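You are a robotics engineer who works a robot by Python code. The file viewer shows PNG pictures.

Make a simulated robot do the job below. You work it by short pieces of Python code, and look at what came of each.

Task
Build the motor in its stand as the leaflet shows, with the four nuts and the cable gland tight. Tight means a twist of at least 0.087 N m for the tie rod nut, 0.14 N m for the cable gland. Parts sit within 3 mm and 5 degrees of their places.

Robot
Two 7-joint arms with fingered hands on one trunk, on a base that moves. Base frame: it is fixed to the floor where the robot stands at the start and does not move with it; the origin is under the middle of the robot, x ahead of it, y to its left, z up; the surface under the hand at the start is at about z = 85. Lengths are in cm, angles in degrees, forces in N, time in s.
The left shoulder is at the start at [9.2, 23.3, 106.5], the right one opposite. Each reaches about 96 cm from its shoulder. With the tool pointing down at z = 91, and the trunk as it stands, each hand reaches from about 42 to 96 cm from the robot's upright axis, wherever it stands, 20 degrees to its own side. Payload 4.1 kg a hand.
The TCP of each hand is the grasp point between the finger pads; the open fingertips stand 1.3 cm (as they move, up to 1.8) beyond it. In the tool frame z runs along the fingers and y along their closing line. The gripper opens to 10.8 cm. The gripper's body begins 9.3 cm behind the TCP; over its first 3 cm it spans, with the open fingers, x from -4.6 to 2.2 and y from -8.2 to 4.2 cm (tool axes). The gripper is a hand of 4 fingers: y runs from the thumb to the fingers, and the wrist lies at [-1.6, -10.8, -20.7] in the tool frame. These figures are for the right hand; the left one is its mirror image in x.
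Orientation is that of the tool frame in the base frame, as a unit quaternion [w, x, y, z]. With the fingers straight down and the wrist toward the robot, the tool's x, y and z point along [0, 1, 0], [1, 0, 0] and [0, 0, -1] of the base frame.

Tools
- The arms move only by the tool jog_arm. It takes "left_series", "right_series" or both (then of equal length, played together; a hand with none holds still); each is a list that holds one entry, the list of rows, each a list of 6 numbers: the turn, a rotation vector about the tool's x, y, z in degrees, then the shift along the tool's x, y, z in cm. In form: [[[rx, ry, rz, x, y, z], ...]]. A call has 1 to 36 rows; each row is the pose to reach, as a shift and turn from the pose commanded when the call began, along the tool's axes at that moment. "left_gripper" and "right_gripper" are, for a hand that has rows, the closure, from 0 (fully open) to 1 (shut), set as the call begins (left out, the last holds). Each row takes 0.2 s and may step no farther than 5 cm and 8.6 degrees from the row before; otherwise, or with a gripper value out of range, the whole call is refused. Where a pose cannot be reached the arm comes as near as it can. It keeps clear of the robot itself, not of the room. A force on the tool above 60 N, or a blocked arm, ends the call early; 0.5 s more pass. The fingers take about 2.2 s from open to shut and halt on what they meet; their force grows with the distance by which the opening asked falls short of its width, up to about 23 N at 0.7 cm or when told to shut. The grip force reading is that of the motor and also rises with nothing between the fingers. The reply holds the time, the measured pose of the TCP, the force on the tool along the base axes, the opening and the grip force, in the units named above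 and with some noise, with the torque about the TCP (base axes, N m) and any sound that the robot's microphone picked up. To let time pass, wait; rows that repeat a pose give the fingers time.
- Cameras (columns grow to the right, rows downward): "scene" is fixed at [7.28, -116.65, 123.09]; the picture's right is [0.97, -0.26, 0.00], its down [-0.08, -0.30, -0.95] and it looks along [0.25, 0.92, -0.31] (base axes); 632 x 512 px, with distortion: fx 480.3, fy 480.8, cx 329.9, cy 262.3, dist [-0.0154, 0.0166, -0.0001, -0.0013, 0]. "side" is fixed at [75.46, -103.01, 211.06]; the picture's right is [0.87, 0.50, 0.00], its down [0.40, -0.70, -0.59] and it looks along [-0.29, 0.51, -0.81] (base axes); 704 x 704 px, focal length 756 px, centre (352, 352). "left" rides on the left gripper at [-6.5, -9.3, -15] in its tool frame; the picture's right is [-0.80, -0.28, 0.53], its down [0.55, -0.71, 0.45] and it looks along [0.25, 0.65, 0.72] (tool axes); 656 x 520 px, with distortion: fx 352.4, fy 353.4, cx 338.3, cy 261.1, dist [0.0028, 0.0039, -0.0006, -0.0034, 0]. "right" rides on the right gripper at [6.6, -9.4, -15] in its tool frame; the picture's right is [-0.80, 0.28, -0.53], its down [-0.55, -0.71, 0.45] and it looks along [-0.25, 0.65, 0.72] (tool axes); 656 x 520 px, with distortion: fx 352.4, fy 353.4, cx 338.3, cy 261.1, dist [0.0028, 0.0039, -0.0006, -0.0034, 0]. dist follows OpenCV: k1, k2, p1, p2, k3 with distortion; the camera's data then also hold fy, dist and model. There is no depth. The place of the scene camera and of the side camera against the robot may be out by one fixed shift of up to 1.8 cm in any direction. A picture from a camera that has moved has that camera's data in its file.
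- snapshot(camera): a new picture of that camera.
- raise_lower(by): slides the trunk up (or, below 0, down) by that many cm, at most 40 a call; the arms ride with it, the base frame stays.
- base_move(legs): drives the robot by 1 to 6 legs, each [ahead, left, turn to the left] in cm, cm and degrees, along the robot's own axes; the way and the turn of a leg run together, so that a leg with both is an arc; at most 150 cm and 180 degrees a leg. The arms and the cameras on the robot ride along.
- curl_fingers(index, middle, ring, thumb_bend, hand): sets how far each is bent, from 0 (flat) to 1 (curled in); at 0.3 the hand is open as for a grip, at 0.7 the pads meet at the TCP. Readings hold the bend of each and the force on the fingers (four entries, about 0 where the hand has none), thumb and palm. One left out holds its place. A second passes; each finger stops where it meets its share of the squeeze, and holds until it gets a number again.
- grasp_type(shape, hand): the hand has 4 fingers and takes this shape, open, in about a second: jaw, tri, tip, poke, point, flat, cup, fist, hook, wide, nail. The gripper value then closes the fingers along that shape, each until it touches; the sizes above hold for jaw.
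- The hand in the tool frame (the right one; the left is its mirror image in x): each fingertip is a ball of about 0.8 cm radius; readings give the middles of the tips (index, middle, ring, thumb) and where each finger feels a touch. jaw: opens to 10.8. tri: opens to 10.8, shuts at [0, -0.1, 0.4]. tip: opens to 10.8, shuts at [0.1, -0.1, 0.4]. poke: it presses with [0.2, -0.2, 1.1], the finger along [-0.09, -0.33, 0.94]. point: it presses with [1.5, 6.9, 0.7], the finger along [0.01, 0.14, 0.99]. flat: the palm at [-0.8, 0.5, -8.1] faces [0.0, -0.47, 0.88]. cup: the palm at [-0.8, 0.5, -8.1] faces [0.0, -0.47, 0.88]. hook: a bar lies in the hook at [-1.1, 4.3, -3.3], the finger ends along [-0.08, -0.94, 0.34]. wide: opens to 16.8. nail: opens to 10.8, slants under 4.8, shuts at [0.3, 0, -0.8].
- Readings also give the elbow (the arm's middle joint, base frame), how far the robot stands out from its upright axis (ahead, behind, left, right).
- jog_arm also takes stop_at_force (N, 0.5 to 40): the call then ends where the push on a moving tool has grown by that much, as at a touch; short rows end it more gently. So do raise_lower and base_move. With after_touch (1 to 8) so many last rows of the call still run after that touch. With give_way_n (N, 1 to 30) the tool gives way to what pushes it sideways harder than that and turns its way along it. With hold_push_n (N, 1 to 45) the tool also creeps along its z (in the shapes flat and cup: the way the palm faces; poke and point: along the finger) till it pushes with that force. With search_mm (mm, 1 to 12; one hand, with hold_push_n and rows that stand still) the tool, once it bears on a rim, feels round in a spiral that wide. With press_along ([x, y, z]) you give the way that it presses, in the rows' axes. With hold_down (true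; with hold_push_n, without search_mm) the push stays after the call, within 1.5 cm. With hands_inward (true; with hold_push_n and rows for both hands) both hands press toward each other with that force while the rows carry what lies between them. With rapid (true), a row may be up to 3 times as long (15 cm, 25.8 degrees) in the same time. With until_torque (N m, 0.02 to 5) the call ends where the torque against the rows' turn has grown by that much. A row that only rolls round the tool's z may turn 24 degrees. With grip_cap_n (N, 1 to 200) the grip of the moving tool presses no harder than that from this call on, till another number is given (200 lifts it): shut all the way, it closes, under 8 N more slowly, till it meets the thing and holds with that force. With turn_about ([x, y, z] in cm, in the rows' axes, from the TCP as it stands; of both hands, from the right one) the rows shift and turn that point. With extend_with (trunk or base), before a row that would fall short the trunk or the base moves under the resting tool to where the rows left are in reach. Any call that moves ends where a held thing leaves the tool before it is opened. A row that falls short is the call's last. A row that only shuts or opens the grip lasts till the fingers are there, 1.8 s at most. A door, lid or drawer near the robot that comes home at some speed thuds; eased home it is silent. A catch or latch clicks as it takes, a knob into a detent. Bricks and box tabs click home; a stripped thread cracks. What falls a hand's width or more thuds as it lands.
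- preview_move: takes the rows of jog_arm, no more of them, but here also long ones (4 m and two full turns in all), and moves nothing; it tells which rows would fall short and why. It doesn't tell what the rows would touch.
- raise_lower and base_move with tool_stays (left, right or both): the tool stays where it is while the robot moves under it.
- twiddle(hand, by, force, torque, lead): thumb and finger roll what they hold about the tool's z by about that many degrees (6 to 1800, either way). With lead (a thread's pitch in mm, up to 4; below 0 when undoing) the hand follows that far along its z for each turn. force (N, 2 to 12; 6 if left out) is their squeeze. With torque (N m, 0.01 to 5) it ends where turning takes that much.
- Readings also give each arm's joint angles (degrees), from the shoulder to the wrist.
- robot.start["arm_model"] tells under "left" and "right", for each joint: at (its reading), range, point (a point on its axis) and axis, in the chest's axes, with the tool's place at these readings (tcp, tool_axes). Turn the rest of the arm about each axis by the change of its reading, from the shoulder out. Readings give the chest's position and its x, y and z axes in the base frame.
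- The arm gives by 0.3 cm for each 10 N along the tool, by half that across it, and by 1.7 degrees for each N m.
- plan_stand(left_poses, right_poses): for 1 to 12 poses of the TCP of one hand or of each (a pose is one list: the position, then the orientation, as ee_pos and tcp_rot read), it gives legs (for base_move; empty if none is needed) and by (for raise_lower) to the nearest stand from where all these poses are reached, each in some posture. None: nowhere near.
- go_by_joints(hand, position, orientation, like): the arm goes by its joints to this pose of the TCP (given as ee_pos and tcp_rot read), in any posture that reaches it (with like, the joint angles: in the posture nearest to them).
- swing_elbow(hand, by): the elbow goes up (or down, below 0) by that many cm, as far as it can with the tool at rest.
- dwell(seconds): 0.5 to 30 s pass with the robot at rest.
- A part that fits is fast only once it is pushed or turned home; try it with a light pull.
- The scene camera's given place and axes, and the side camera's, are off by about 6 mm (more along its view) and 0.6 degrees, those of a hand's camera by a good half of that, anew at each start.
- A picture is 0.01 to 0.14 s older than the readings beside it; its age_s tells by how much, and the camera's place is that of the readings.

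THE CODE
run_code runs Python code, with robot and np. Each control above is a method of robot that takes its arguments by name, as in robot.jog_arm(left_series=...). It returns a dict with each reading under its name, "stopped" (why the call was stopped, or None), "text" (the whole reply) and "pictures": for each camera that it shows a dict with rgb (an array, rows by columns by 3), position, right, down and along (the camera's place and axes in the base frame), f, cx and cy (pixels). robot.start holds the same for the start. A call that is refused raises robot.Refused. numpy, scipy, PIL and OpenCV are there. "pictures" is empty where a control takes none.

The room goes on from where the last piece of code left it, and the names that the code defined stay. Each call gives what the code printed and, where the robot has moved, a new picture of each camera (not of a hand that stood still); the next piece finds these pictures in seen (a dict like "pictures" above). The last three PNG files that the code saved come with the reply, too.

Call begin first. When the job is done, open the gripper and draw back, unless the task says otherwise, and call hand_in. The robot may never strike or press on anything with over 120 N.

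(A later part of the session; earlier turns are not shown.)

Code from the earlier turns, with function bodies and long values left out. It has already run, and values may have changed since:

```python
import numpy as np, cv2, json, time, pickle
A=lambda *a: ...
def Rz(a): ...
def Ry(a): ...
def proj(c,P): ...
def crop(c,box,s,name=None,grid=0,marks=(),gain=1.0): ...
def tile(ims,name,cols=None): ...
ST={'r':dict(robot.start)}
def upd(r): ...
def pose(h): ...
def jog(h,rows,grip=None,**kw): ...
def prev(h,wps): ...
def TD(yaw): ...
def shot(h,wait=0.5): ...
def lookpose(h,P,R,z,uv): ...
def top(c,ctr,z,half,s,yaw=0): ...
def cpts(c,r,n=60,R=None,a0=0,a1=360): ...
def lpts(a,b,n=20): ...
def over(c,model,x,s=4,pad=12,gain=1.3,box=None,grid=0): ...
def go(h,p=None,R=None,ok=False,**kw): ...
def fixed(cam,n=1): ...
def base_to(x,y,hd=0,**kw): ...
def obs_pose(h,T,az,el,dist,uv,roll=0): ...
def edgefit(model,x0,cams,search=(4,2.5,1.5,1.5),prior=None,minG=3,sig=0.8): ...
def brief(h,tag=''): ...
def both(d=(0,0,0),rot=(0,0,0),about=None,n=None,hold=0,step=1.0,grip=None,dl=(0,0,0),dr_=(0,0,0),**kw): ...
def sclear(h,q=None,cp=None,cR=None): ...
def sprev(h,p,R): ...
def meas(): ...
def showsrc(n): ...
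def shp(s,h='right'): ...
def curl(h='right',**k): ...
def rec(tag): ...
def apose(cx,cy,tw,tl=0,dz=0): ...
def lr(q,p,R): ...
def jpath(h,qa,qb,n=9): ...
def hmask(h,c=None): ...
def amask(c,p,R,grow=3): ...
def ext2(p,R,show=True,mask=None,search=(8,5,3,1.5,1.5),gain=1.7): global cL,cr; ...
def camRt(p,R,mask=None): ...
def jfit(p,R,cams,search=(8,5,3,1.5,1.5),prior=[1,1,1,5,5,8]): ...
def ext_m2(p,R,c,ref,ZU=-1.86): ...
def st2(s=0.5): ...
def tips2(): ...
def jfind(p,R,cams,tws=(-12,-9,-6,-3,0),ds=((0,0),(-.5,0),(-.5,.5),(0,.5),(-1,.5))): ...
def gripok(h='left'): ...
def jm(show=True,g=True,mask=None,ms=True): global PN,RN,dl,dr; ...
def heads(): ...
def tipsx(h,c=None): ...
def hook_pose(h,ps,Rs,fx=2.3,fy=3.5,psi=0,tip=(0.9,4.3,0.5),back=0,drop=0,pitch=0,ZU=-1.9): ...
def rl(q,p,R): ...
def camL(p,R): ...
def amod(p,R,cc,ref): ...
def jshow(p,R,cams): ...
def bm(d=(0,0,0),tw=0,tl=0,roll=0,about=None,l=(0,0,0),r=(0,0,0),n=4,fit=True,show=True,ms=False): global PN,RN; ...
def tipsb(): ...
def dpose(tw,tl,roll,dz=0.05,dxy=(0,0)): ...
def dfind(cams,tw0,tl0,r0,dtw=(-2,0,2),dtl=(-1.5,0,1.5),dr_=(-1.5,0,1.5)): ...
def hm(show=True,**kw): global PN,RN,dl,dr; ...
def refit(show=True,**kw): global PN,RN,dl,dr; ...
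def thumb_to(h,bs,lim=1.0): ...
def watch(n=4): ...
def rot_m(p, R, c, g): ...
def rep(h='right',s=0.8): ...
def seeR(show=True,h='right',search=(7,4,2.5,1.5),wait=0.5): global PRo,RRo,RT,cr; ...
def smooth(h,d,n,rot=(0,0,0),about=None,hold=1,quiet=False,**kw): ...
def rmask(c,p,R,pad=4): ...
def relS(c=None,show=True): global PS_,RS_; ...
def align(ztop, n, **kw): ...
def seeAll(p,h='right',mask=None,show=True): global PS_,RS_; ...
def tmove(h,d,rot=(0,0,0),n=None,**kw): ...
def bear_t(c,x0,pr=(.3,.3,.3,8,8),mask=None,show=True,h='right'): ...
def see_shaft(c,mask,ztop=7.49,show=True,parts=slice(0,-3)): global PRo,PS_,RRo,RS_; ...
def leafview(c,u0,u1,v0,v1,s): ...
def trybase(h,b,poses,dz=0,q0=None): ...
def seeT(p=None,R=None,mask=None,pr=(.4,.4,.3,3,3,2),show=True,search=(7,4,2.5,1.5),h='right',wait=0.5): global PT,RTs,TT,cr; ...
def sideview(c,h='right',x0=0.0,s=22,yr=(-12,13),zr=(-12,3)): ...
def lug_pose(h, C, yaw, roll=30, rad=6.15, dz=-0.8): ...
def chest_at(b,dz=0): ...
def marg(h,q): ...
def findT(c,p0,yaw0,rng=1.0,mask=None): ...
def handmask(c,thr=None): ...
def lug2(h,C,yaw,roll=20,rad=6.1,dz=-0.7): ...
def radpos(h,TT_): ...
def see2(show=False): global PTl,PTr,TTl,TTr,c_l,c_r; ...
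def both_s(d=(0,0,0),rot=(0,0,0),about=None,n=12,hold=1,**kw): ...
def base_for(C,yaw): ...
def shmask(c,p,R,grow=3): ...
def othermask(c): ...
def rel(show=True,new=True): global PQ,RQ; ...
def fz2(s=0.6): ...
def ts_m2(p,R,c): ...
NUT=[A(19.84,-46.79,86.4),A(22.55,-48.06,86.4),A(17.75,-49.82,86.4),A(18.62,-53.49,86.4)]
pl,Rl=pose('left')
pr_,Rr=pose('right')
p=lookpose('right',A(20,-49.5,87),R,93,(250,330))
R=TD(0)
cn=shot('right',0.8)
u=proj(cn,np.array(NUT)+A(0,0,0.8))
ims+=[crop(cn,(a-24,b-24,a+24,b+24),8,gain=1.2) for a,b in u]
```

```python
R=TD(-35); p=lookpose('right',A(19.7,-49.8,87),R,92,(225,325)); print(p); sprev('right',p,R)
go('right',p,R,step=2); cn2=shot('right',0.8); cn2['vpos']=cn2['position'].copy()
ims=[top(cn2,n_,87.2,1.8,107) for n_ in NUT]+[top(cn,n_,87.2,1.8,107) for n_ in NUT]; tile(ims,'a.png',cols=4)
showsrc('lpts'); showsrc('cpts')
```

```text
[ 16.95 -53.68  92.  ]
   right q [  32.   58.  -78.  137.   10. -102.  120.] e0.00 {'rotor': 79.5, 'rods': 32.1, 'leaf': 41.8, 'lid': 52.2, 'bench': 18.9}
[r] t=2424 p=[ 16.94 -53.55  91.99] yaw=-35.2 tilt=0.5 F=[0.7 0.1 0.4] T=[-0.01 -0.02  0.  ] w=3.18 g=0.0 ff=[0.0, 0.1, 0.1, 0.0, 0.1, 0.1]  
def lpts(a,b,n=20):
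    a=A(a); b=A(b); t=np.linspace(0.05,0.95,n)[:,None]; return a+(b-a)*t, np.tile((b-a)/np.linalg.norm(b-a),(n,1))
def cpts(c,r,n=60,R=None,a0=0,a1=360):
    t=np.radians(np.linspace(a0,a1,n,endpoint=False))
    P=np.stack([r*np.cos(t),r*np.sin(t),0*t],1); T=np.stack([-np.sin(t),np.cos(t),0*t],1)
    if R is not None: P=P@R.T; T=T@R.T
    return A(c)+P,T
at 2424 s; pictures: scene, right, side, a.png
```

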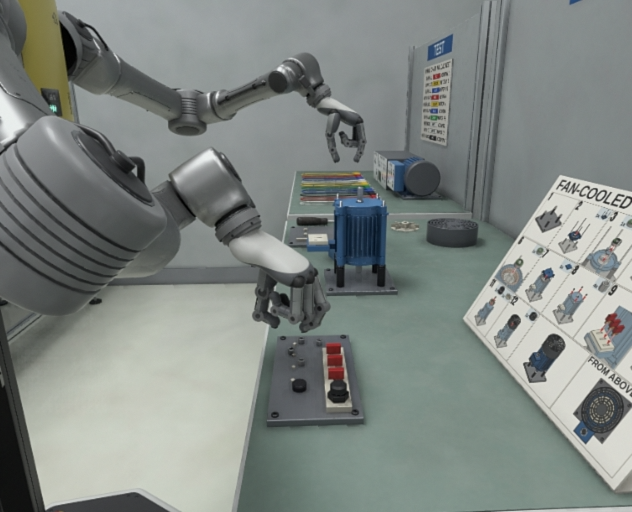

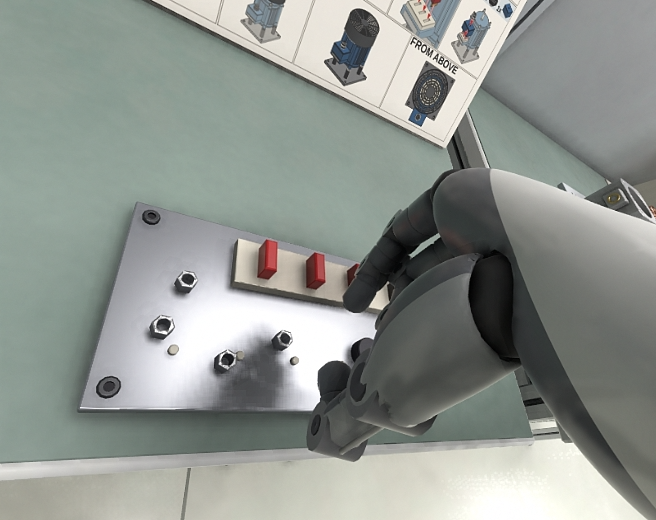

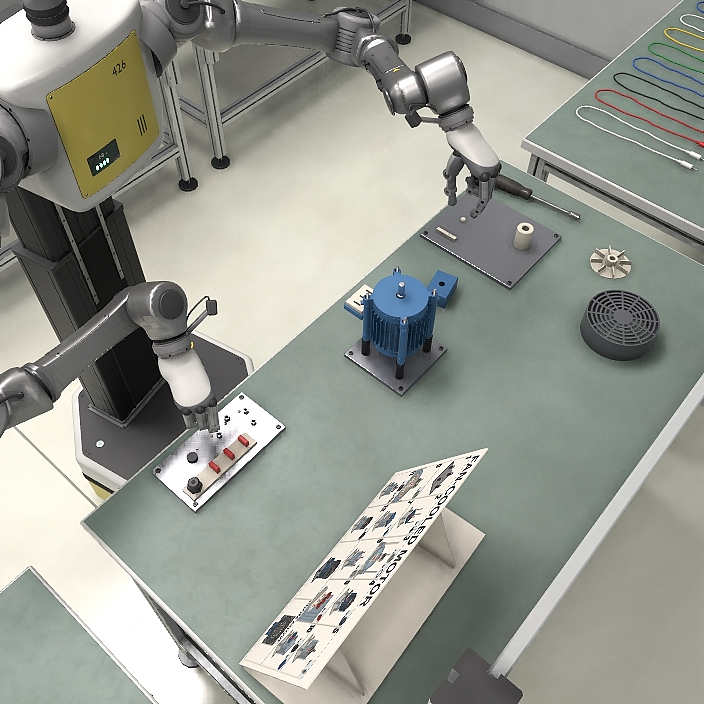

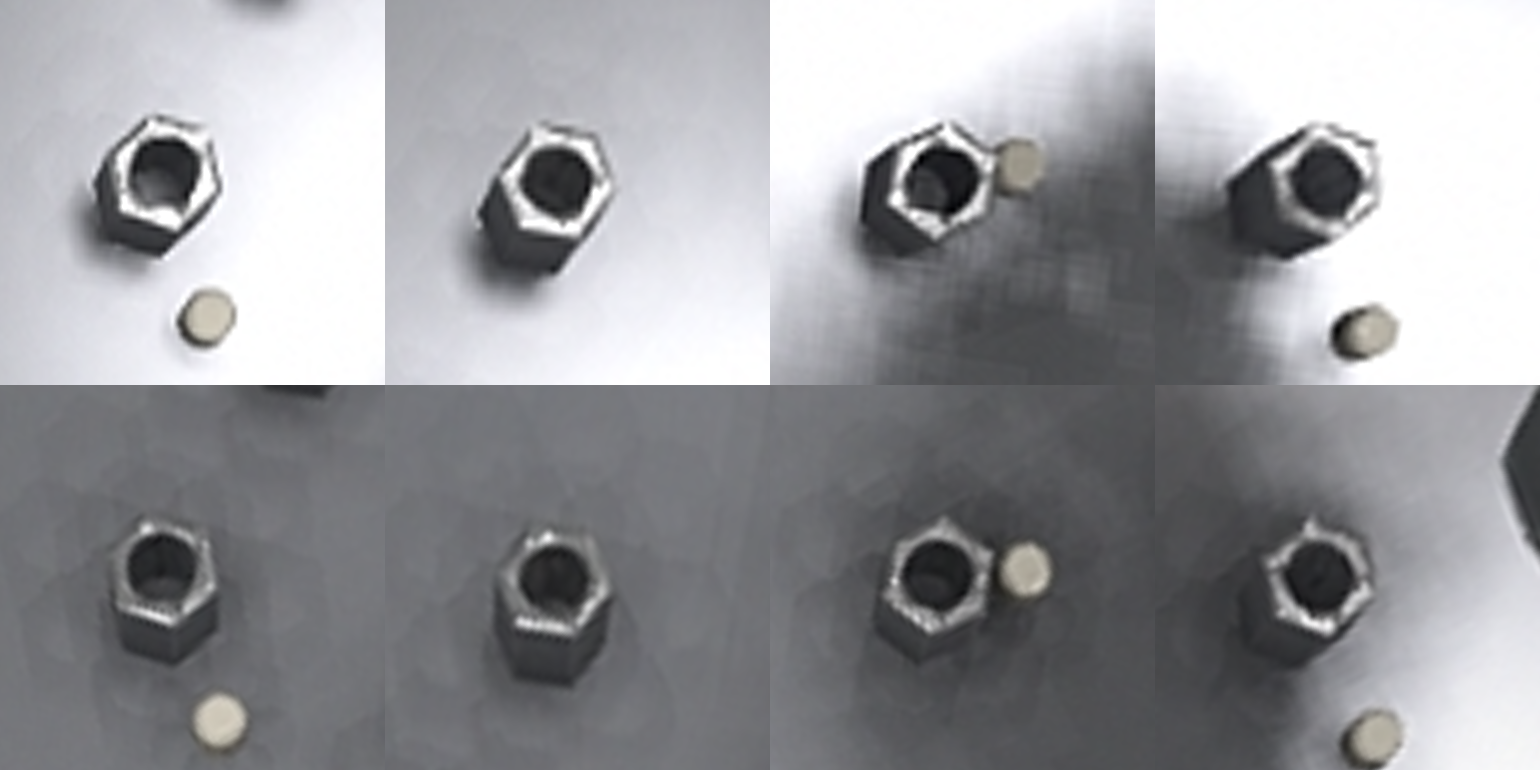

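```python
GN=A(0.95,0.80,0.32)
def nut_m(p,R,c,g=None,ref=None,hole=True):
    # p: centre of the top face; a flat faces R's x
    g=GN if g is None else g; rp,rR=(p,R) if ref is None else ref
    rc=g[0]/np.sqrt(3); v=rR.T@(c.get('vpos',c['position'])-rp); o=[cpts(p,g[2],16,R)] if hole else []
    V_=[p+R@Rz(60*k-30)@A(rc,0,0) for k in range(7)]; dn=-R[:,2]*g[1]
    vis=[(Rz(60*k)@A(1,0,0))@v>0.6 for k in range(6)]
    for k in range(6):
        o.append(lpts(V_[k]+dn*0.97,V_[k+1]+dn*0.97,4) if vis[k] else lpts(V_[k]+dn*0.04,V_[k+1]+dn*0.04,4))
        if vis[k]!=vis[k-1]: o.append(lpts(V_[k]+dn*0.1,V_[k]+dn*0.9,5))
    return o
def nutfit(cams,p0,y0s=(0,15,30,45),prior=(.3,.3,.15,15),search=(3,2,1.5,1.2)):
    best=None
    for y0 in y0s:
        p,y=A(p0),y0
        for it in range(2):
            m=lambda x,cc,p=p,y=y:nut_m(p+x[:3],Rz(y+x[3]),cc,ref=(p,Rz(y)))
            x,inf=edgefit(m,np.zeros(4),cams,search=search,prior=list(prior)); p=p+x[:3]; y=y+x[3]
        sc=int(inf.split()[1].split('/')[0])*float(inf.split()[-1])/int(inf.split()[1].split('/')[1])
        if best is None or sc>best[0]: best=(sc,p,y,inf)
    return best[1:]
NP=[];ims=[]
for n_,o in zip(NUT,[(0.1,0.28),(0.02,0.23),(0.05,0.25),(0.05,0.25)]):
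    p,y,inf=nutfit([cn,cn2],A(n_[0]+o[0],n_[1]+o[1],87.2)); NP.append((p,y)); print(p.round(2),round(y%60,1),inf)
    ims+=[over(c,lambda x,cc:nut_m(p,Rz(y),cc),None,9,pad=8) for c in (cn,cn2)]
tile(ims,'a.png',cols=4)
def mall(x,c):
    o=[]
    for k,(p,y) in enumerate(NP): o+=nut_m(p+x[3+4*k:6+4*k],Rz(y+x[6+4*k]),c,GN+x[:3],ref=(p,Rz(y)))
    return o
x,inf=edgefit(mall,np.zeros(19),[cn,cn2],search=(2,1.5,1.2),prior=[.2,.3,.1]+[.2,.2,.2,10]*4); print(GN+x[:3],x[3:].round(2),inf)
```

```text
[ 20.02 -46.52  86.94] 35.5 used 86/100 med 0.38px in 0.79
[ 22.58 -47.83  87.03] 48.3 used 79/100 med 0.30px in 0.86
[ 17.81 -49.61  87.09] 20.5 used 85/100 med 0.43px in 0.71
[ 18.7  -53.29  87.  ] 55.1 used 84/100 med 0.36px in 0.81
[0.94 0.87 0.35] [ 0.01  0.01 -0.02  0.59  0.02 -0.01  0.01 -0.29  0.01 -0.01 -0.09 -3.54  0.02 -0.02 -0.07 -5.29] used 341/400 med 0.32px in 0.80
at 2424 s; pictures: a.png
```

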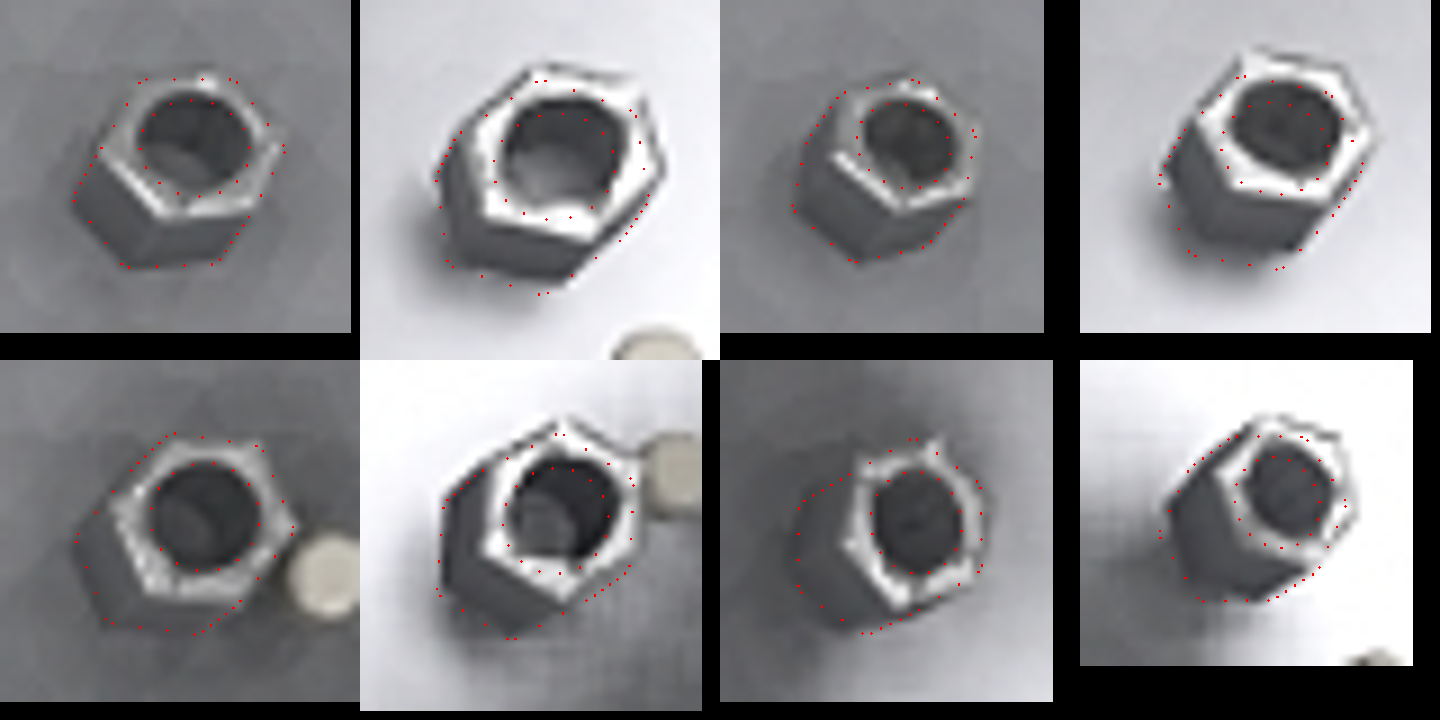

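```python
ims=[]
for c in (cn,cn2):
    NP=[]
    for n_,o in zip(NUT,[(0.13,0.28),(0.05,0.22),(0.07,0.23),(0.07,0.25)]):
        p,y,inf=nutfit([c],A(n_[0]+o[0],n_[1]+o[1],87.2),prior=(.3,.3,.002,15),y0s=(0,10,20,30,40,50)); NP.append((p,y)); print(p.round(2),round(y%60,1),inf)
        ims+=[over(c,lambda x,cc:nut_m(p,Rz(y),cc),None,9,pad=8)]
    x,inf=edgefit(mall,np.zeros(19),[c],search=(2,1.5,1.2),prior=[.2,.3,.1]+[.2,.2,.002,10]*4); print(GN+x[:3],inf)
tile(ims,'a.png',cols=4)
```

```text
[ 19.87 -46.52  87.2 ] 35.7 used 45/50 med 0.36px in 0.87
[ 22.48 -47.84  87.2 ] 55.9 used 42/50 med 0.22px in 0.86
[ 17.75 -49.58  87.2 ] 21.8 used 43/50 med 0.29px in 0.88
[ 18.61 -53.23  87.2 ] 48.8 used 46/50 med 0.36px in 0.72
[0.92 0.92 0.33] used 185/200 med 0.22px in 0.85
[ 19.98 -46.5   87.2 ] 35.9 used 43/50 med 0.23px in 0.86
[ 22.63 -47.87  87.2 ] 45.0 used 43/50 med 0.28px in 0.86
[ 17.87 -49.59  87.2 ] 28.5 used 45/50 med 0.27px in 0.84
[ 18.72 -53.29  87.2 ] 50.9 used 47/50 med 0.16px in 0.83
[0.97 0.94 0.33] used 188/200 med 0.24px in 0.89
at 2424 s; pictures: a.png
```

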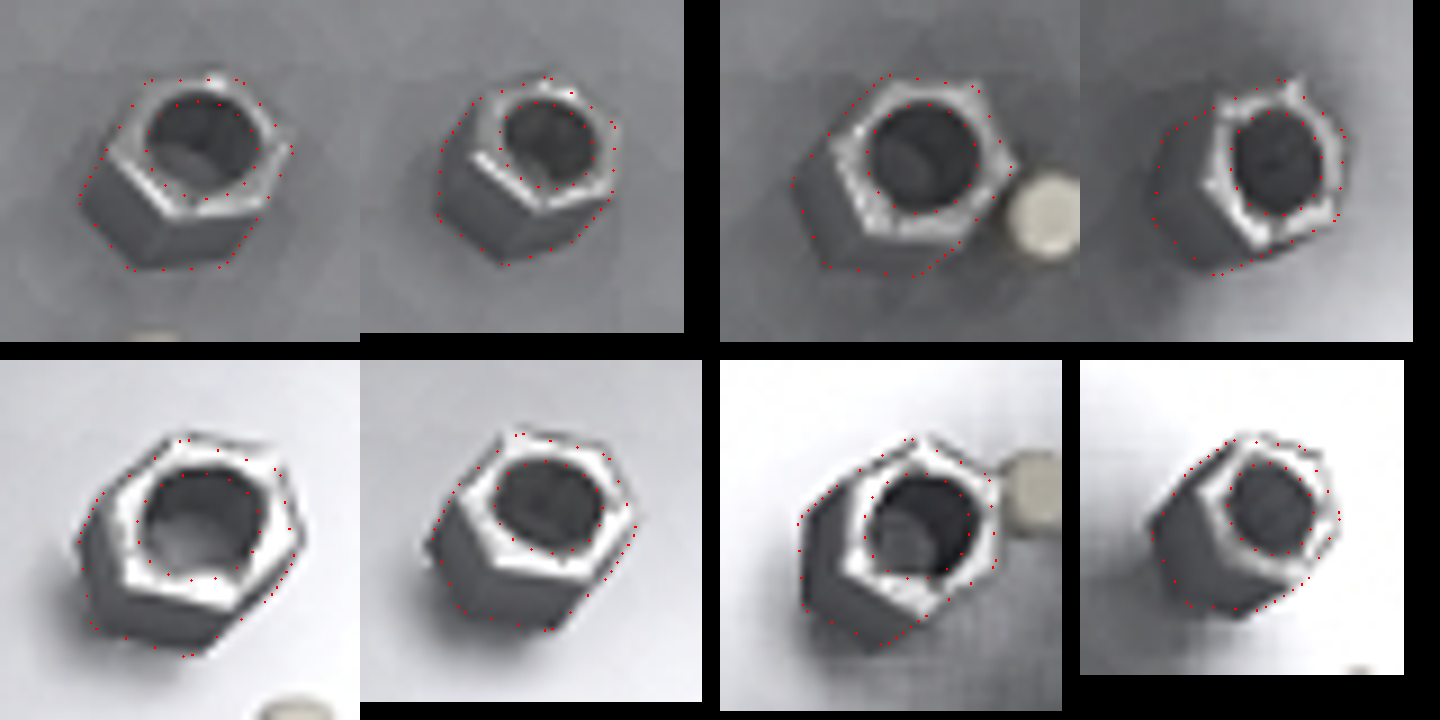

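```python
GN=A(0.95,0.9,0.33)
NUTS={1:(A(19.92,-46.51,87.2),-15),2:(A(22.55,-47.85,87.2),49),3:(A(17.81,-49.58,87.2),27),4:(A(18.66,-53.26,87.2),-20)}
pO,RO=obs_pose('left',A(38.2,-19.4,104.5),97,22,27,(490,250)); print(pO,RO@A(0,0,1)); sprev('left',pO,RO); print(prev('left',[(pO,RO)])[:200])
go('left',pO+A(0,5,3),RO); go('left',pO,RO); print(sclear('left'),ST['r']['left_joint angles'])
P,y=NUTS[2]; R=TD(y); sprev('right',P+A(0,0,2),R)
jog('right',[[0]*6]*3,grip=0.8); go('right',P+A(0,0,2.0),R,step=1.5); rep()
cn=shot('right'); cl=shot('left',0)
tile([top(cn,P,87.2,1.8,200,yaw=y),crop(cl,(380,170,600,350),4,gain=1.3)],'a.png')
```

```text
[ 45.99  -9.79 107.88] [ 0.14 -0.59 -0.79]
   left q [ 46.  41. -22.  71. 116. -67. -66.] e0.00 {'rotor': 23.0, 'rods': 20.6, 'leaf': 52.1, 'lid': 23.2, 'bench': 26.6}
every row is in reach
left fingertips at the last pose, as now bent (base frame): [[46.5, -11.7, 109.1], [46.2, -6.1, 111.8], [47.6, -4.8, 112.3], [45.8, -7.8, 106.2]]
[l] t=2428 p=[ 46.04  -4.66 110.85] yaw=-76.4 tilt=37.6 F=[ 0.3 -0.2 -0.6] T=[0.04 0.03 0.  ] w=3.33 g=0.0 ff=[0.1, 0.0, 0.1, 0.0, 0.1, 0.1]  
[l] t=2428 p=[ 46.06  -9.78 108.  ] yaw=-76.9 tilt=37.1 F=[-0.3  0.5 -0.5] T=[ 0.03 -0.03  0.  ] w=3.33 g=0.2 ff=[0.0, 0.0, 0.0, 0.1, 0.2, 0.0]  
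{'rotor': 23.4, 'rods': 21.0, 'leaf': 52.5, 'lid': 23.6, 'bench': 26.4} [44.8, 38.6, -16.8, 72.0, 111.7, -69.6, -63.8]
   right q [ 54.  67. -99. 120.  15. -26.  58.] e0.00 {'rotor': 78.7, 'rods': 30.3, 'leaf': 32.2, 'lid': 51.3, 'bench': 16.1}
[r] t=2434 p=[ 22.57 -47.74  89.34] yaw=48.7 tilt=0.3 F=[ 0.2  0.6 -0.5] T=[0.02 0.01 0.05] w=2.22 g=0.2 ff=[0.0, 0.0, 0.0, 0.0, 0.0, 0.2]  
  F [-0.19, 0.01, 0.43] T [-0.03  0.   -0.02] w 2.22 g 0.2 ff [0.1, 0.0, 0.0, 0.0, 0.1, 0.0] 
     tips [[0.24, 1.9, -0.68], [-1.01, -0.41, -5.14], [-2.77, -0.85, -6.01], [0.02, -1.87, -0.9]] touch None
at 2435 s; pictures: scene, right, left, side, a.png
```

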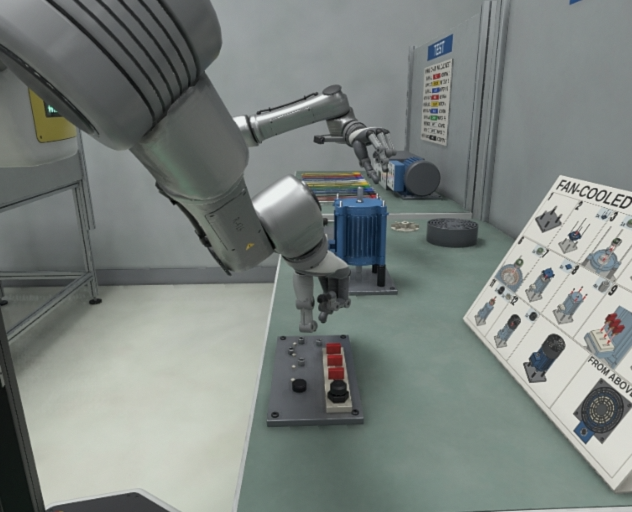

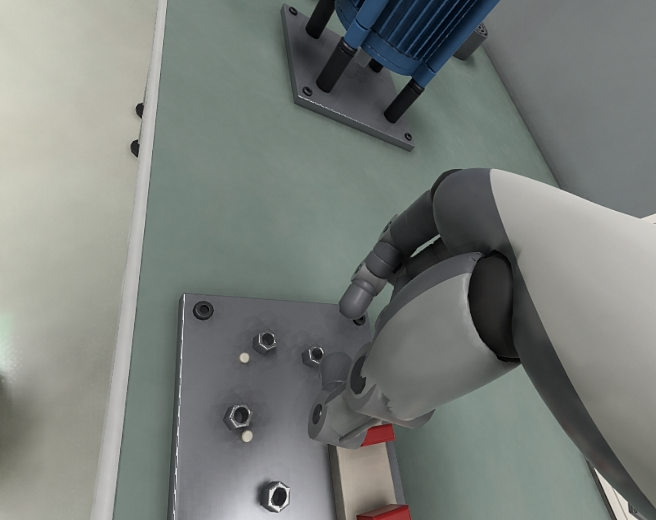

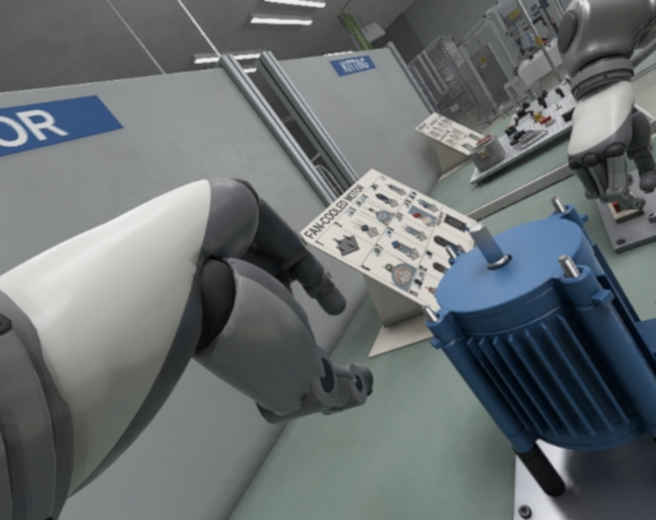

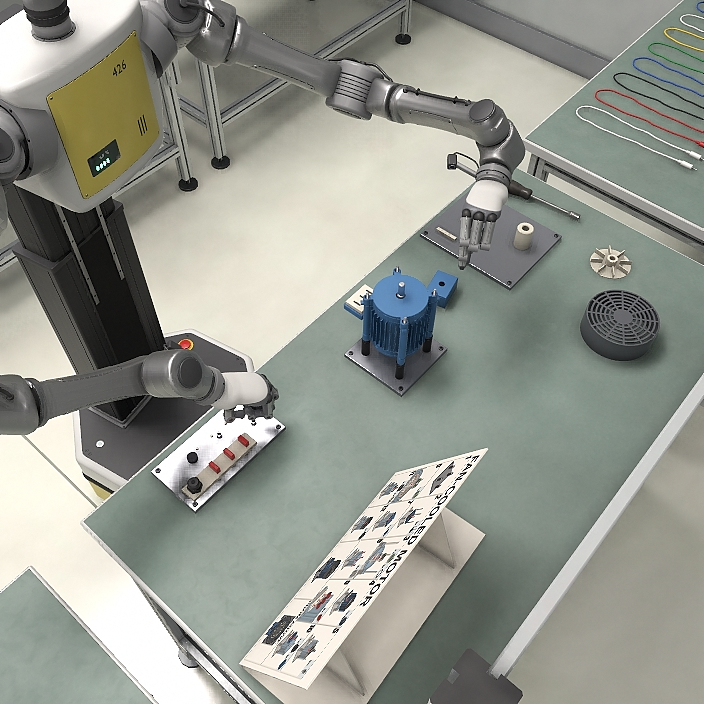

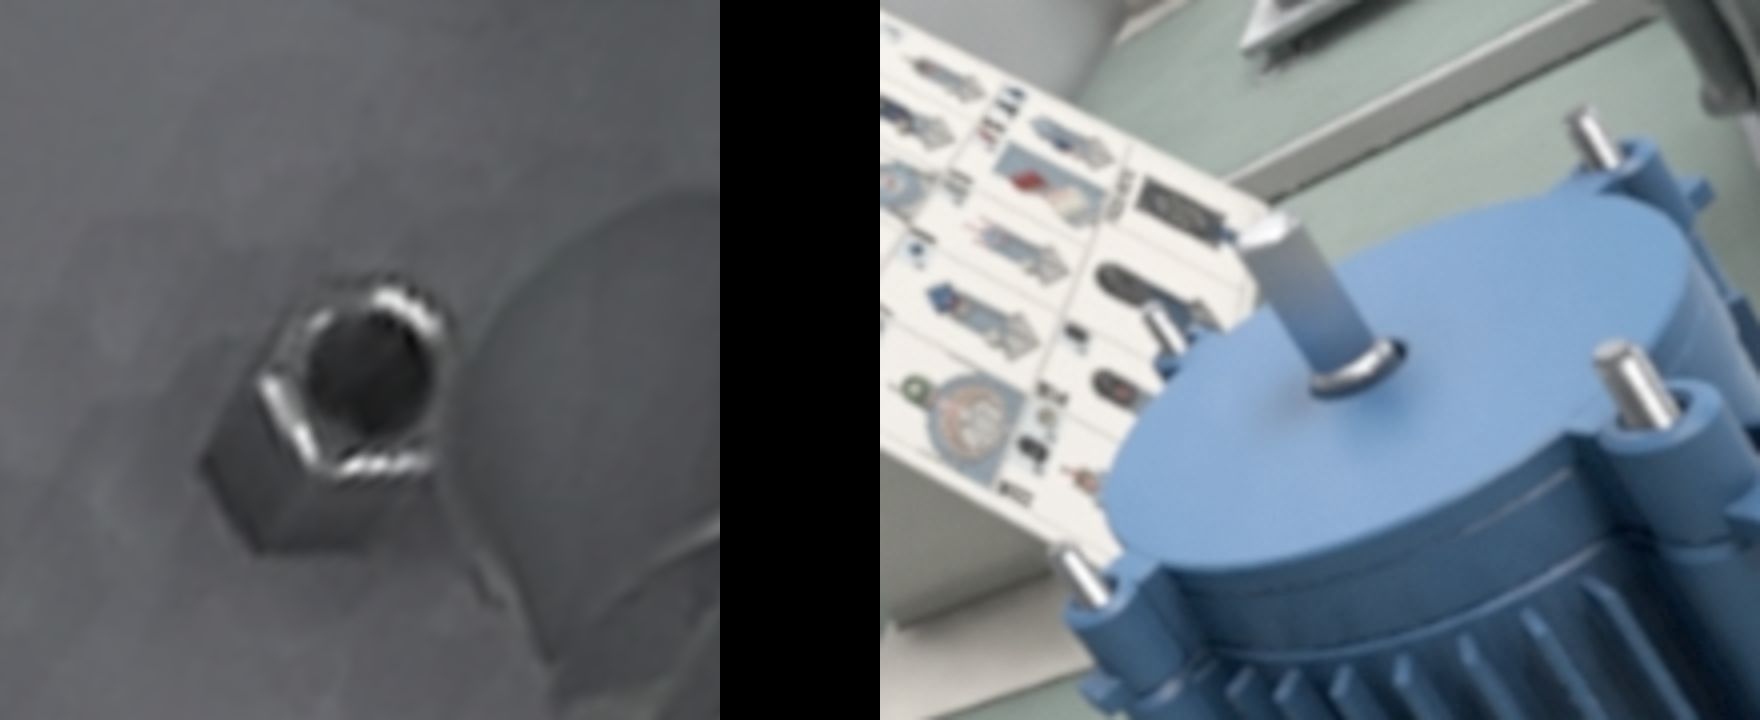

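```python
def holec(c,P,z,r=0.33,rng=0.35):
    # centre of the dark hole on plane z
    s=60; im=np.asarray(top(c,P,z,1.0,s)).astype(float).mean(2); yy,xx=np.mgrid[-30:31,-30:31]/s; rr=np.hypot(xx,yy)
    K=(rr<r-0.02)*-1.0/((rr<r-0.02).sum())+((rr>r+0.02)&(rr<r+0.13))*1.0/(((rr>r+0.02)&(rr<r+0.13)).sum())
    S=cv2.filter2D(np.log(im+10),-1,K); n=int(rng*s); W=S[60-n:60+n,60-n:60+n]; i,j=np.unravel_index(W.argmax(),W.shape)
    return A(P[0]-(i-n+.5)/s,P[1]-(j-n+.5)/s,z)
Pn=holec(cn,P,87.2); print(Pn, cn['tp'],pose('right')[0])
pk=Pn-R@A(0.15,0,0); pk[2]=86.9
go('right',pk+A(0,0,0.9),R); go('right',pk,R,step=0.4)
r=jog('right',[[0]*6]*5,hold_push_n=3); brief('right'); rep()
r=jog('right',[[0]*6]*8,grip=1.0,hold_push_n=3,grip_cap_n=5); brief('right'); rep()
cn=shot('right',0); cl=shot('left',0)
tile([crop(cn,(280,280,400,400),7,gain=1.6)],'a.png')
```

```text
[ 22.51 -47.96  87.2 ] [ 22.51 -47.87  89.37] [ 22.59 -47.73  89.37]
[r] t=2436 p=[ 22.69 -48.12  87.7 ] yaw=49.1 tilt=0.3 F=[-0.1 -1.4 -0.2] T=[0.02 0.04 0.01] w=2.22 g=0.0 ff=[0.0, 0.0, 0.0, 0.0, 0.0, 0.0]  
[r] t=2437 p=[ 22.8  -48.06  87.02] yaw=49.3 tilt=0.2 F=[-0.3 -0.3 -1.2] T=[-0.03  0.03 -0.01] w=2.22 g=0.1 ff=[0.0, 0.0, 0.0, 0.0, 0.0, 0.0]  
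[r] t=2439 p=[ 22.75 -47.95  86.4 ] yaw=49.3 tilt=0.2 F=[0.5 0.4 0.4] T=[ 0.01  0.01 -0.03] w=2.22 g=0.0 ff=[0.0, 0.0, 0.0, 0.0, 0.0, 0.0]  
  F [-0.04, 0.18, 0.31] T [0.01 0.03 0.04] w 2.22 g 0.0 ff [0.0, 0.0, 0.0, 0.0, 0.0, 0.0] 
     tips [[0.24, 1.9, -0.68], [-1.01, -0.41, -5.14], [-2.77, -0.85, -6.01], [0.02, -1.87, -0.9]] touch None
[r] t=2442 p=[ 22.76 -47.99  86.41] yaw=49.3 tilt=0.2 F=[-0.4 -0.3  3.3] T=[ 0.02 -0.01 -0.02] w=0.37 g=4.6 ff=[4.2, 0.0, 0.0, 0.0, 5.6, 0.0]  
  F [-0.34, -0.48, 3.05] T [-0.01  0.02 -0.04] w 0.46 g 5.2 ff [4.7, 0.0, 0.0, 0.1, 5.5, 0.0] 
     tips [[0.26, 1.02, -0.66], [-0.97, -0.31, -6.16], [-2.67, -0.66, -6.89], [0.21, -1.13, -0.93]] touch [[0.35, 0.51, -0.52], None, None, [0.07, -0.46, -0.44]]
at 2443 s; pictures: scene, right, side, a.png
```

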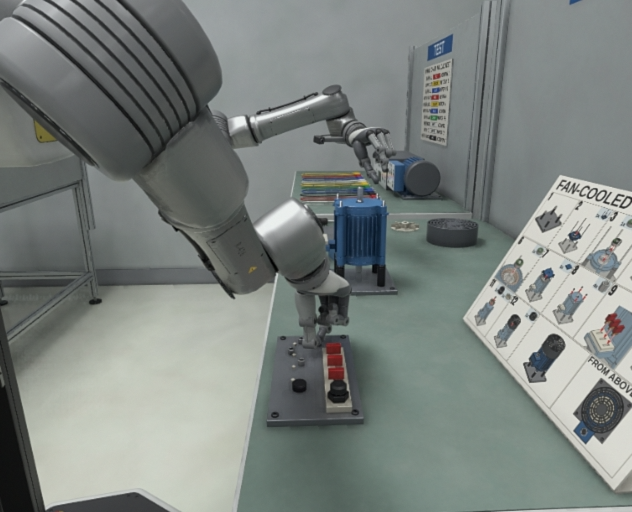

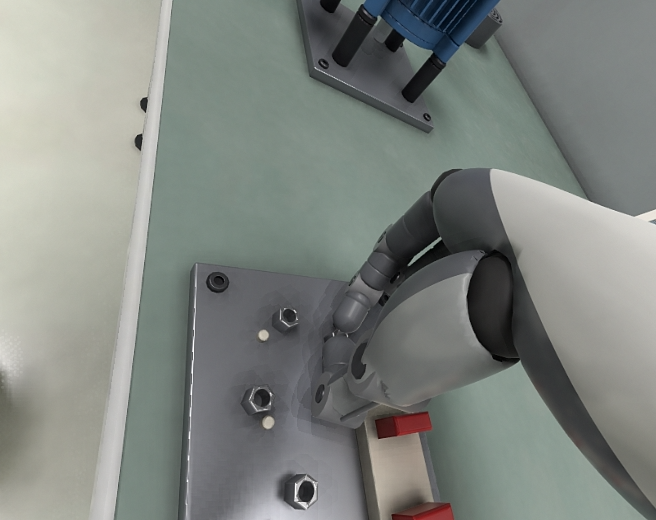

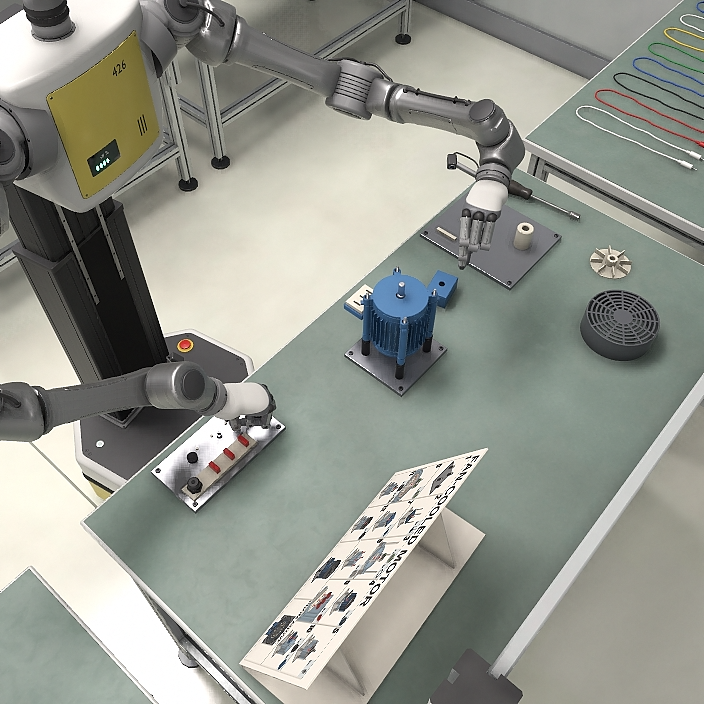

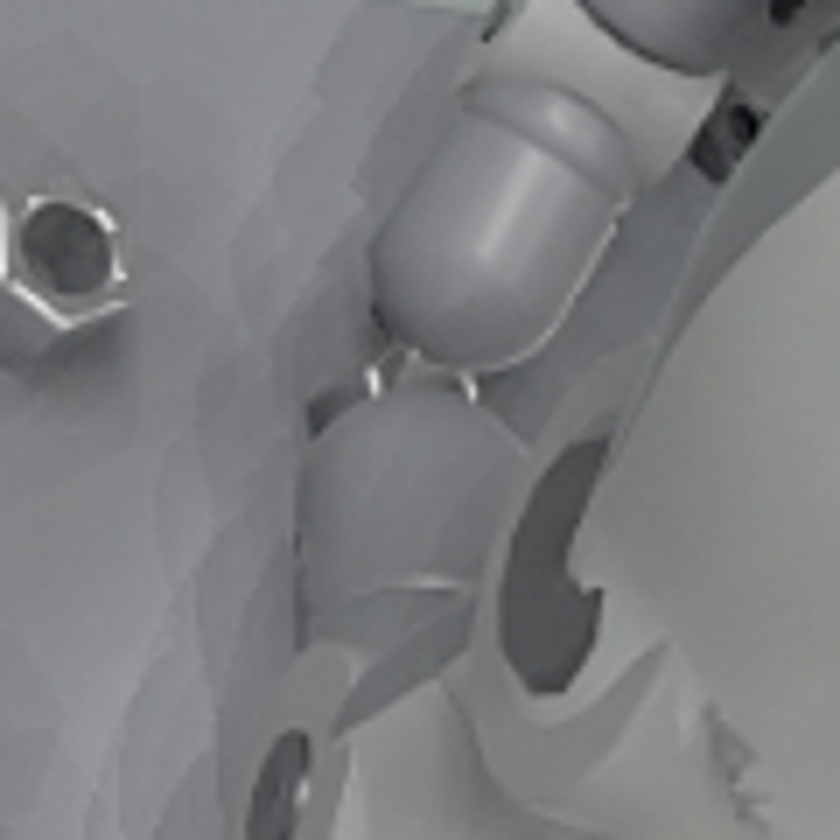

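```python
jog('right',[[0]*6]*4,grip=0.8); rep()
r=jog('right',[[0]*6]*14,hold_push_n=3); brief('right'); rep()
cn=shot('right',0); cl=shot('left',0)
tile([crop(cn,(280,280,400,400),7,gain=1.6)],'a.png')
```

```text
F [0.09, 0.16, -0.22] T [ 0.04  0.01 -0.04] w 2.18 g 0.1 ff [0.0, 0.1, 0.0, 0.0, 0.0, 0.1] 
     tips [[0.19, 1.9, -0.65], [-0.93, -0.31, -5.11], [-2.61, -0.76, -6.01], [-0.03, -1.84, -0.88]] touch None
[r] t=2449 p=[ 22.67 -48.04  86.14] yaw=49.3 tilt=0.3 F=[0.1 0.2 3.3] T=[ 0.07 -0.05 -0.02] w=2.19 g=0.1 ff=[3.5, 0.0, 0.0, 0.0, 0.1, 0.0]  
  F [0.05, 0.03, 3.16] T [ 0.03  0.01 -0.01] w 2.19 g 0.0 ff [3.3, 0.1, 0.0, 0.1, 0.0, 0.0] 
     tips [[0.24, 1.81, -0.79], [-0.93, -0.31, -5.11], [-2.61, -0.76, -6.01], [-0.03, -1.84, -0.88]] touch [[0.49, 1.63, 0.04], None, None, None]
at 2449 s; pictures: scene, right, side, a.png
```

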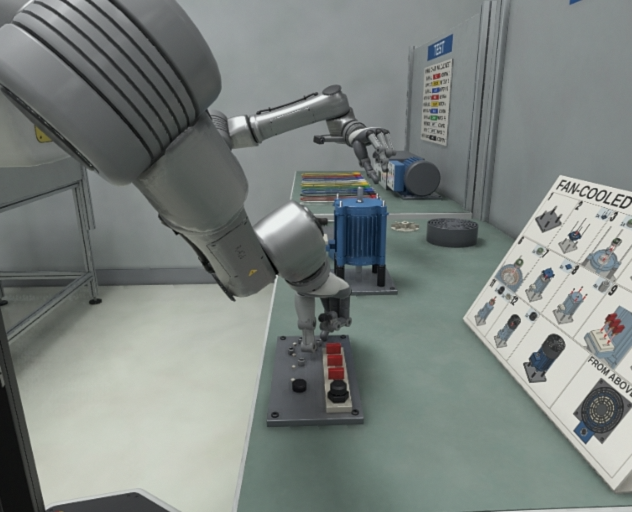

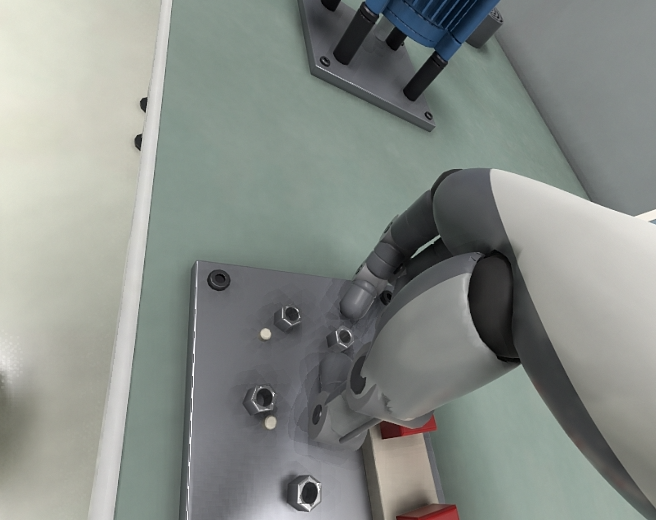

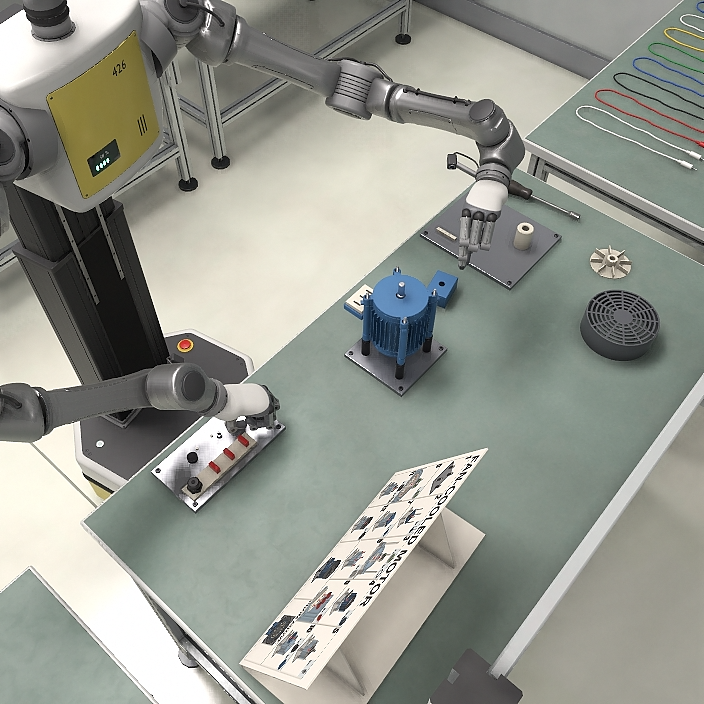

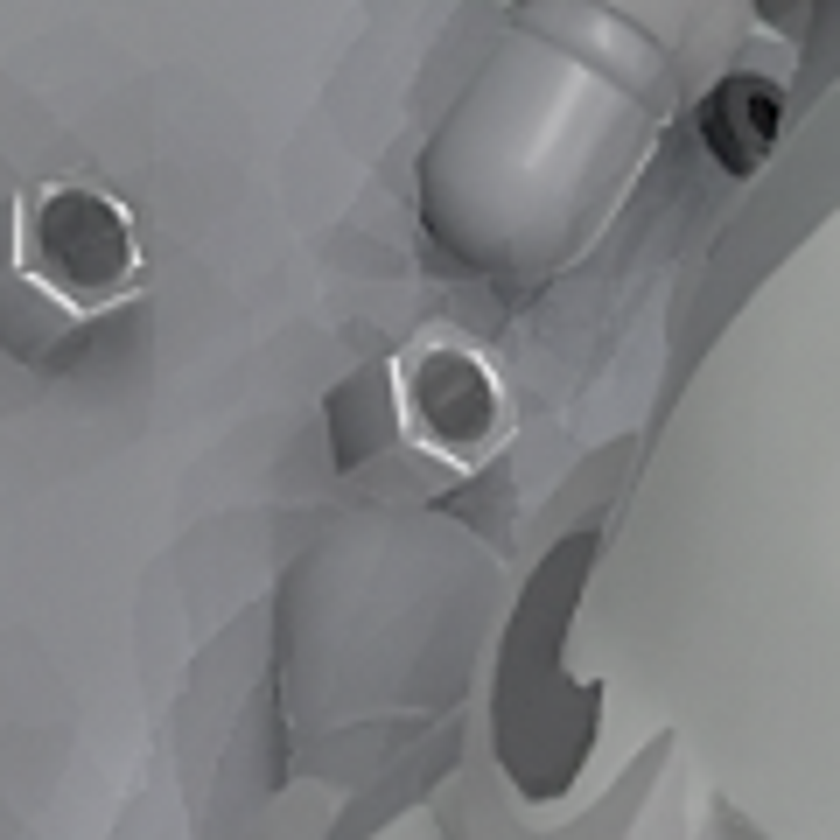

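```python
Pn=holec(cn,P+A(0.1,0,0),87.0); print(Pn,'in tool',((Pn-cn['tp'])@cn['tR']).round(2))
r=jog('right',[[0]*6]*8,grip=1.0,hold_push_n=4,grip_cap_n=5); brief('right'); rep()
c1=shot('right',0)
jog('right',[[0,0,0,0,0,-0.8],[0,0,0,0,0,-1.6],[0,0,0,0,0,-2.4],[0,0,0,0,0,-2.4]]); rep()
c2=shot('right',0); cs=fixed('scene',3); u=proj(cs,pose('right')[0][None])[0]
tile([crop(c1,(290,290,390,390),7,gain=1.6),crop(c2,(290,290,390,390),7,gain=1.6),crop(cs,(u[0]-25,u[1]-25,u[0]+25,u[1]+25),14,gain=1.3)],'a.png')
```

```text
[ 22.48 -48.14  87.  ] in tool [ 0.11 -0.14 -0.88]
[r] t=2453 p=[ 22.62 -48.01  85.97] yaw=49.3 tilt=0.2 F=[-0.4 -0.6  4.7] T=[0.05 0.05 0.02] w=0.94 g=5.0 ff=[6.5, 0.0, 0.0, 0.0, 6.8, 0.0]  
  F [-0.15, -0.65, 4.8] T [0.   0.07 0.04] w 0.9 g 5.2 ff [6.4, 0.0, 0.0, 0.1, 6.6, 0.0] 
     tips [[0.4, 1.2, -0.95], [-0.9, -0.3, -6.1], [-2.66, -0.43, -6.9], [0.2, -1.07, -0.88]] touch [[0.41, 0.58, -0.56], None, None, [0.38, -0.52, -0.54]]
  F [-0.12, 0.21, -0.13] T [0. 0. 0.] w 0.83 g 4.9 ff [3.5, 0.1, 0.0, 0.0, 3.4, 0.0] 
     tips [[0.28, 1.1, -0.83], [-0.9, -0.3, -6.1], [-2.66, -0.43, -6.9], [0.2, -1.07, -0.88]] touch [[0.38, 0.62, -0.76], None, None, [0.23, -0.39, -0.92]]
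at 2455 s; pictures: scene, right, side
```

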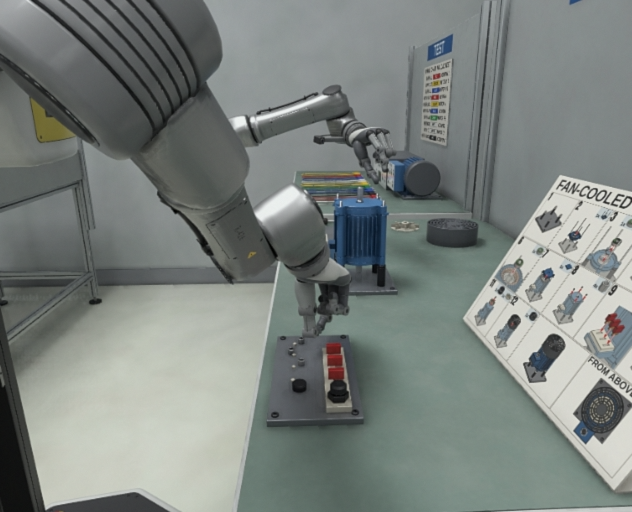

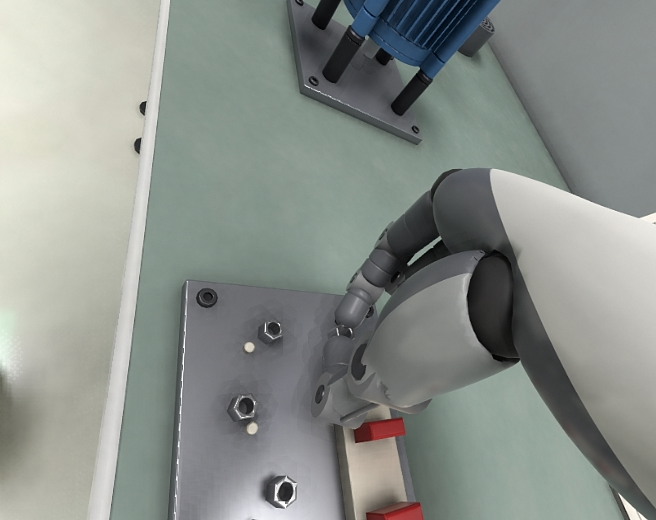

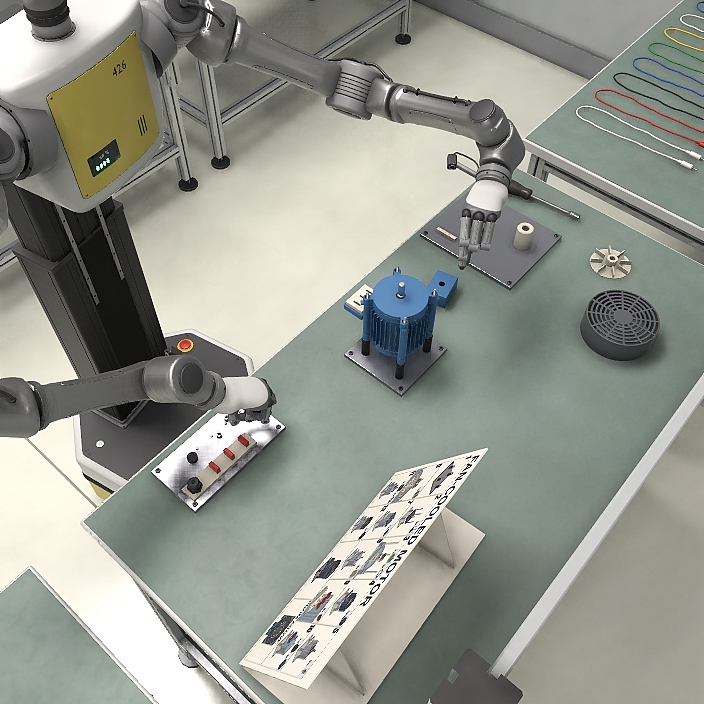

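```python
rep('right',2.0); c3=shot('right',0)
tile([crop(c1,(300,295,380,375),7,gain=1.6),crop(c2,(300,295,380,375),7,gain=1.6),crop(c3,(300,295,380,375),7,gain=1.6)],'b.png')
```

```text
F [0.02, 0.03, -0.03] T [-0.02  0.01  0.  ] w 0.73 g 4.8 ff [3.5, 0.0, 0.0, 0.0, 3.6, 0.0] 
     tips [[0.28, 1.1, -0.83], [-0.9, -0.3, -6.1], [-2.66, -0.43, -6.9], [0.2, -1.07, -0.88]] touch [[0.16, 0.52, -0.85], None, None, [0.27, -0.41, -0.91]]
at 2457 s; pictures: scene, side, b.png
```

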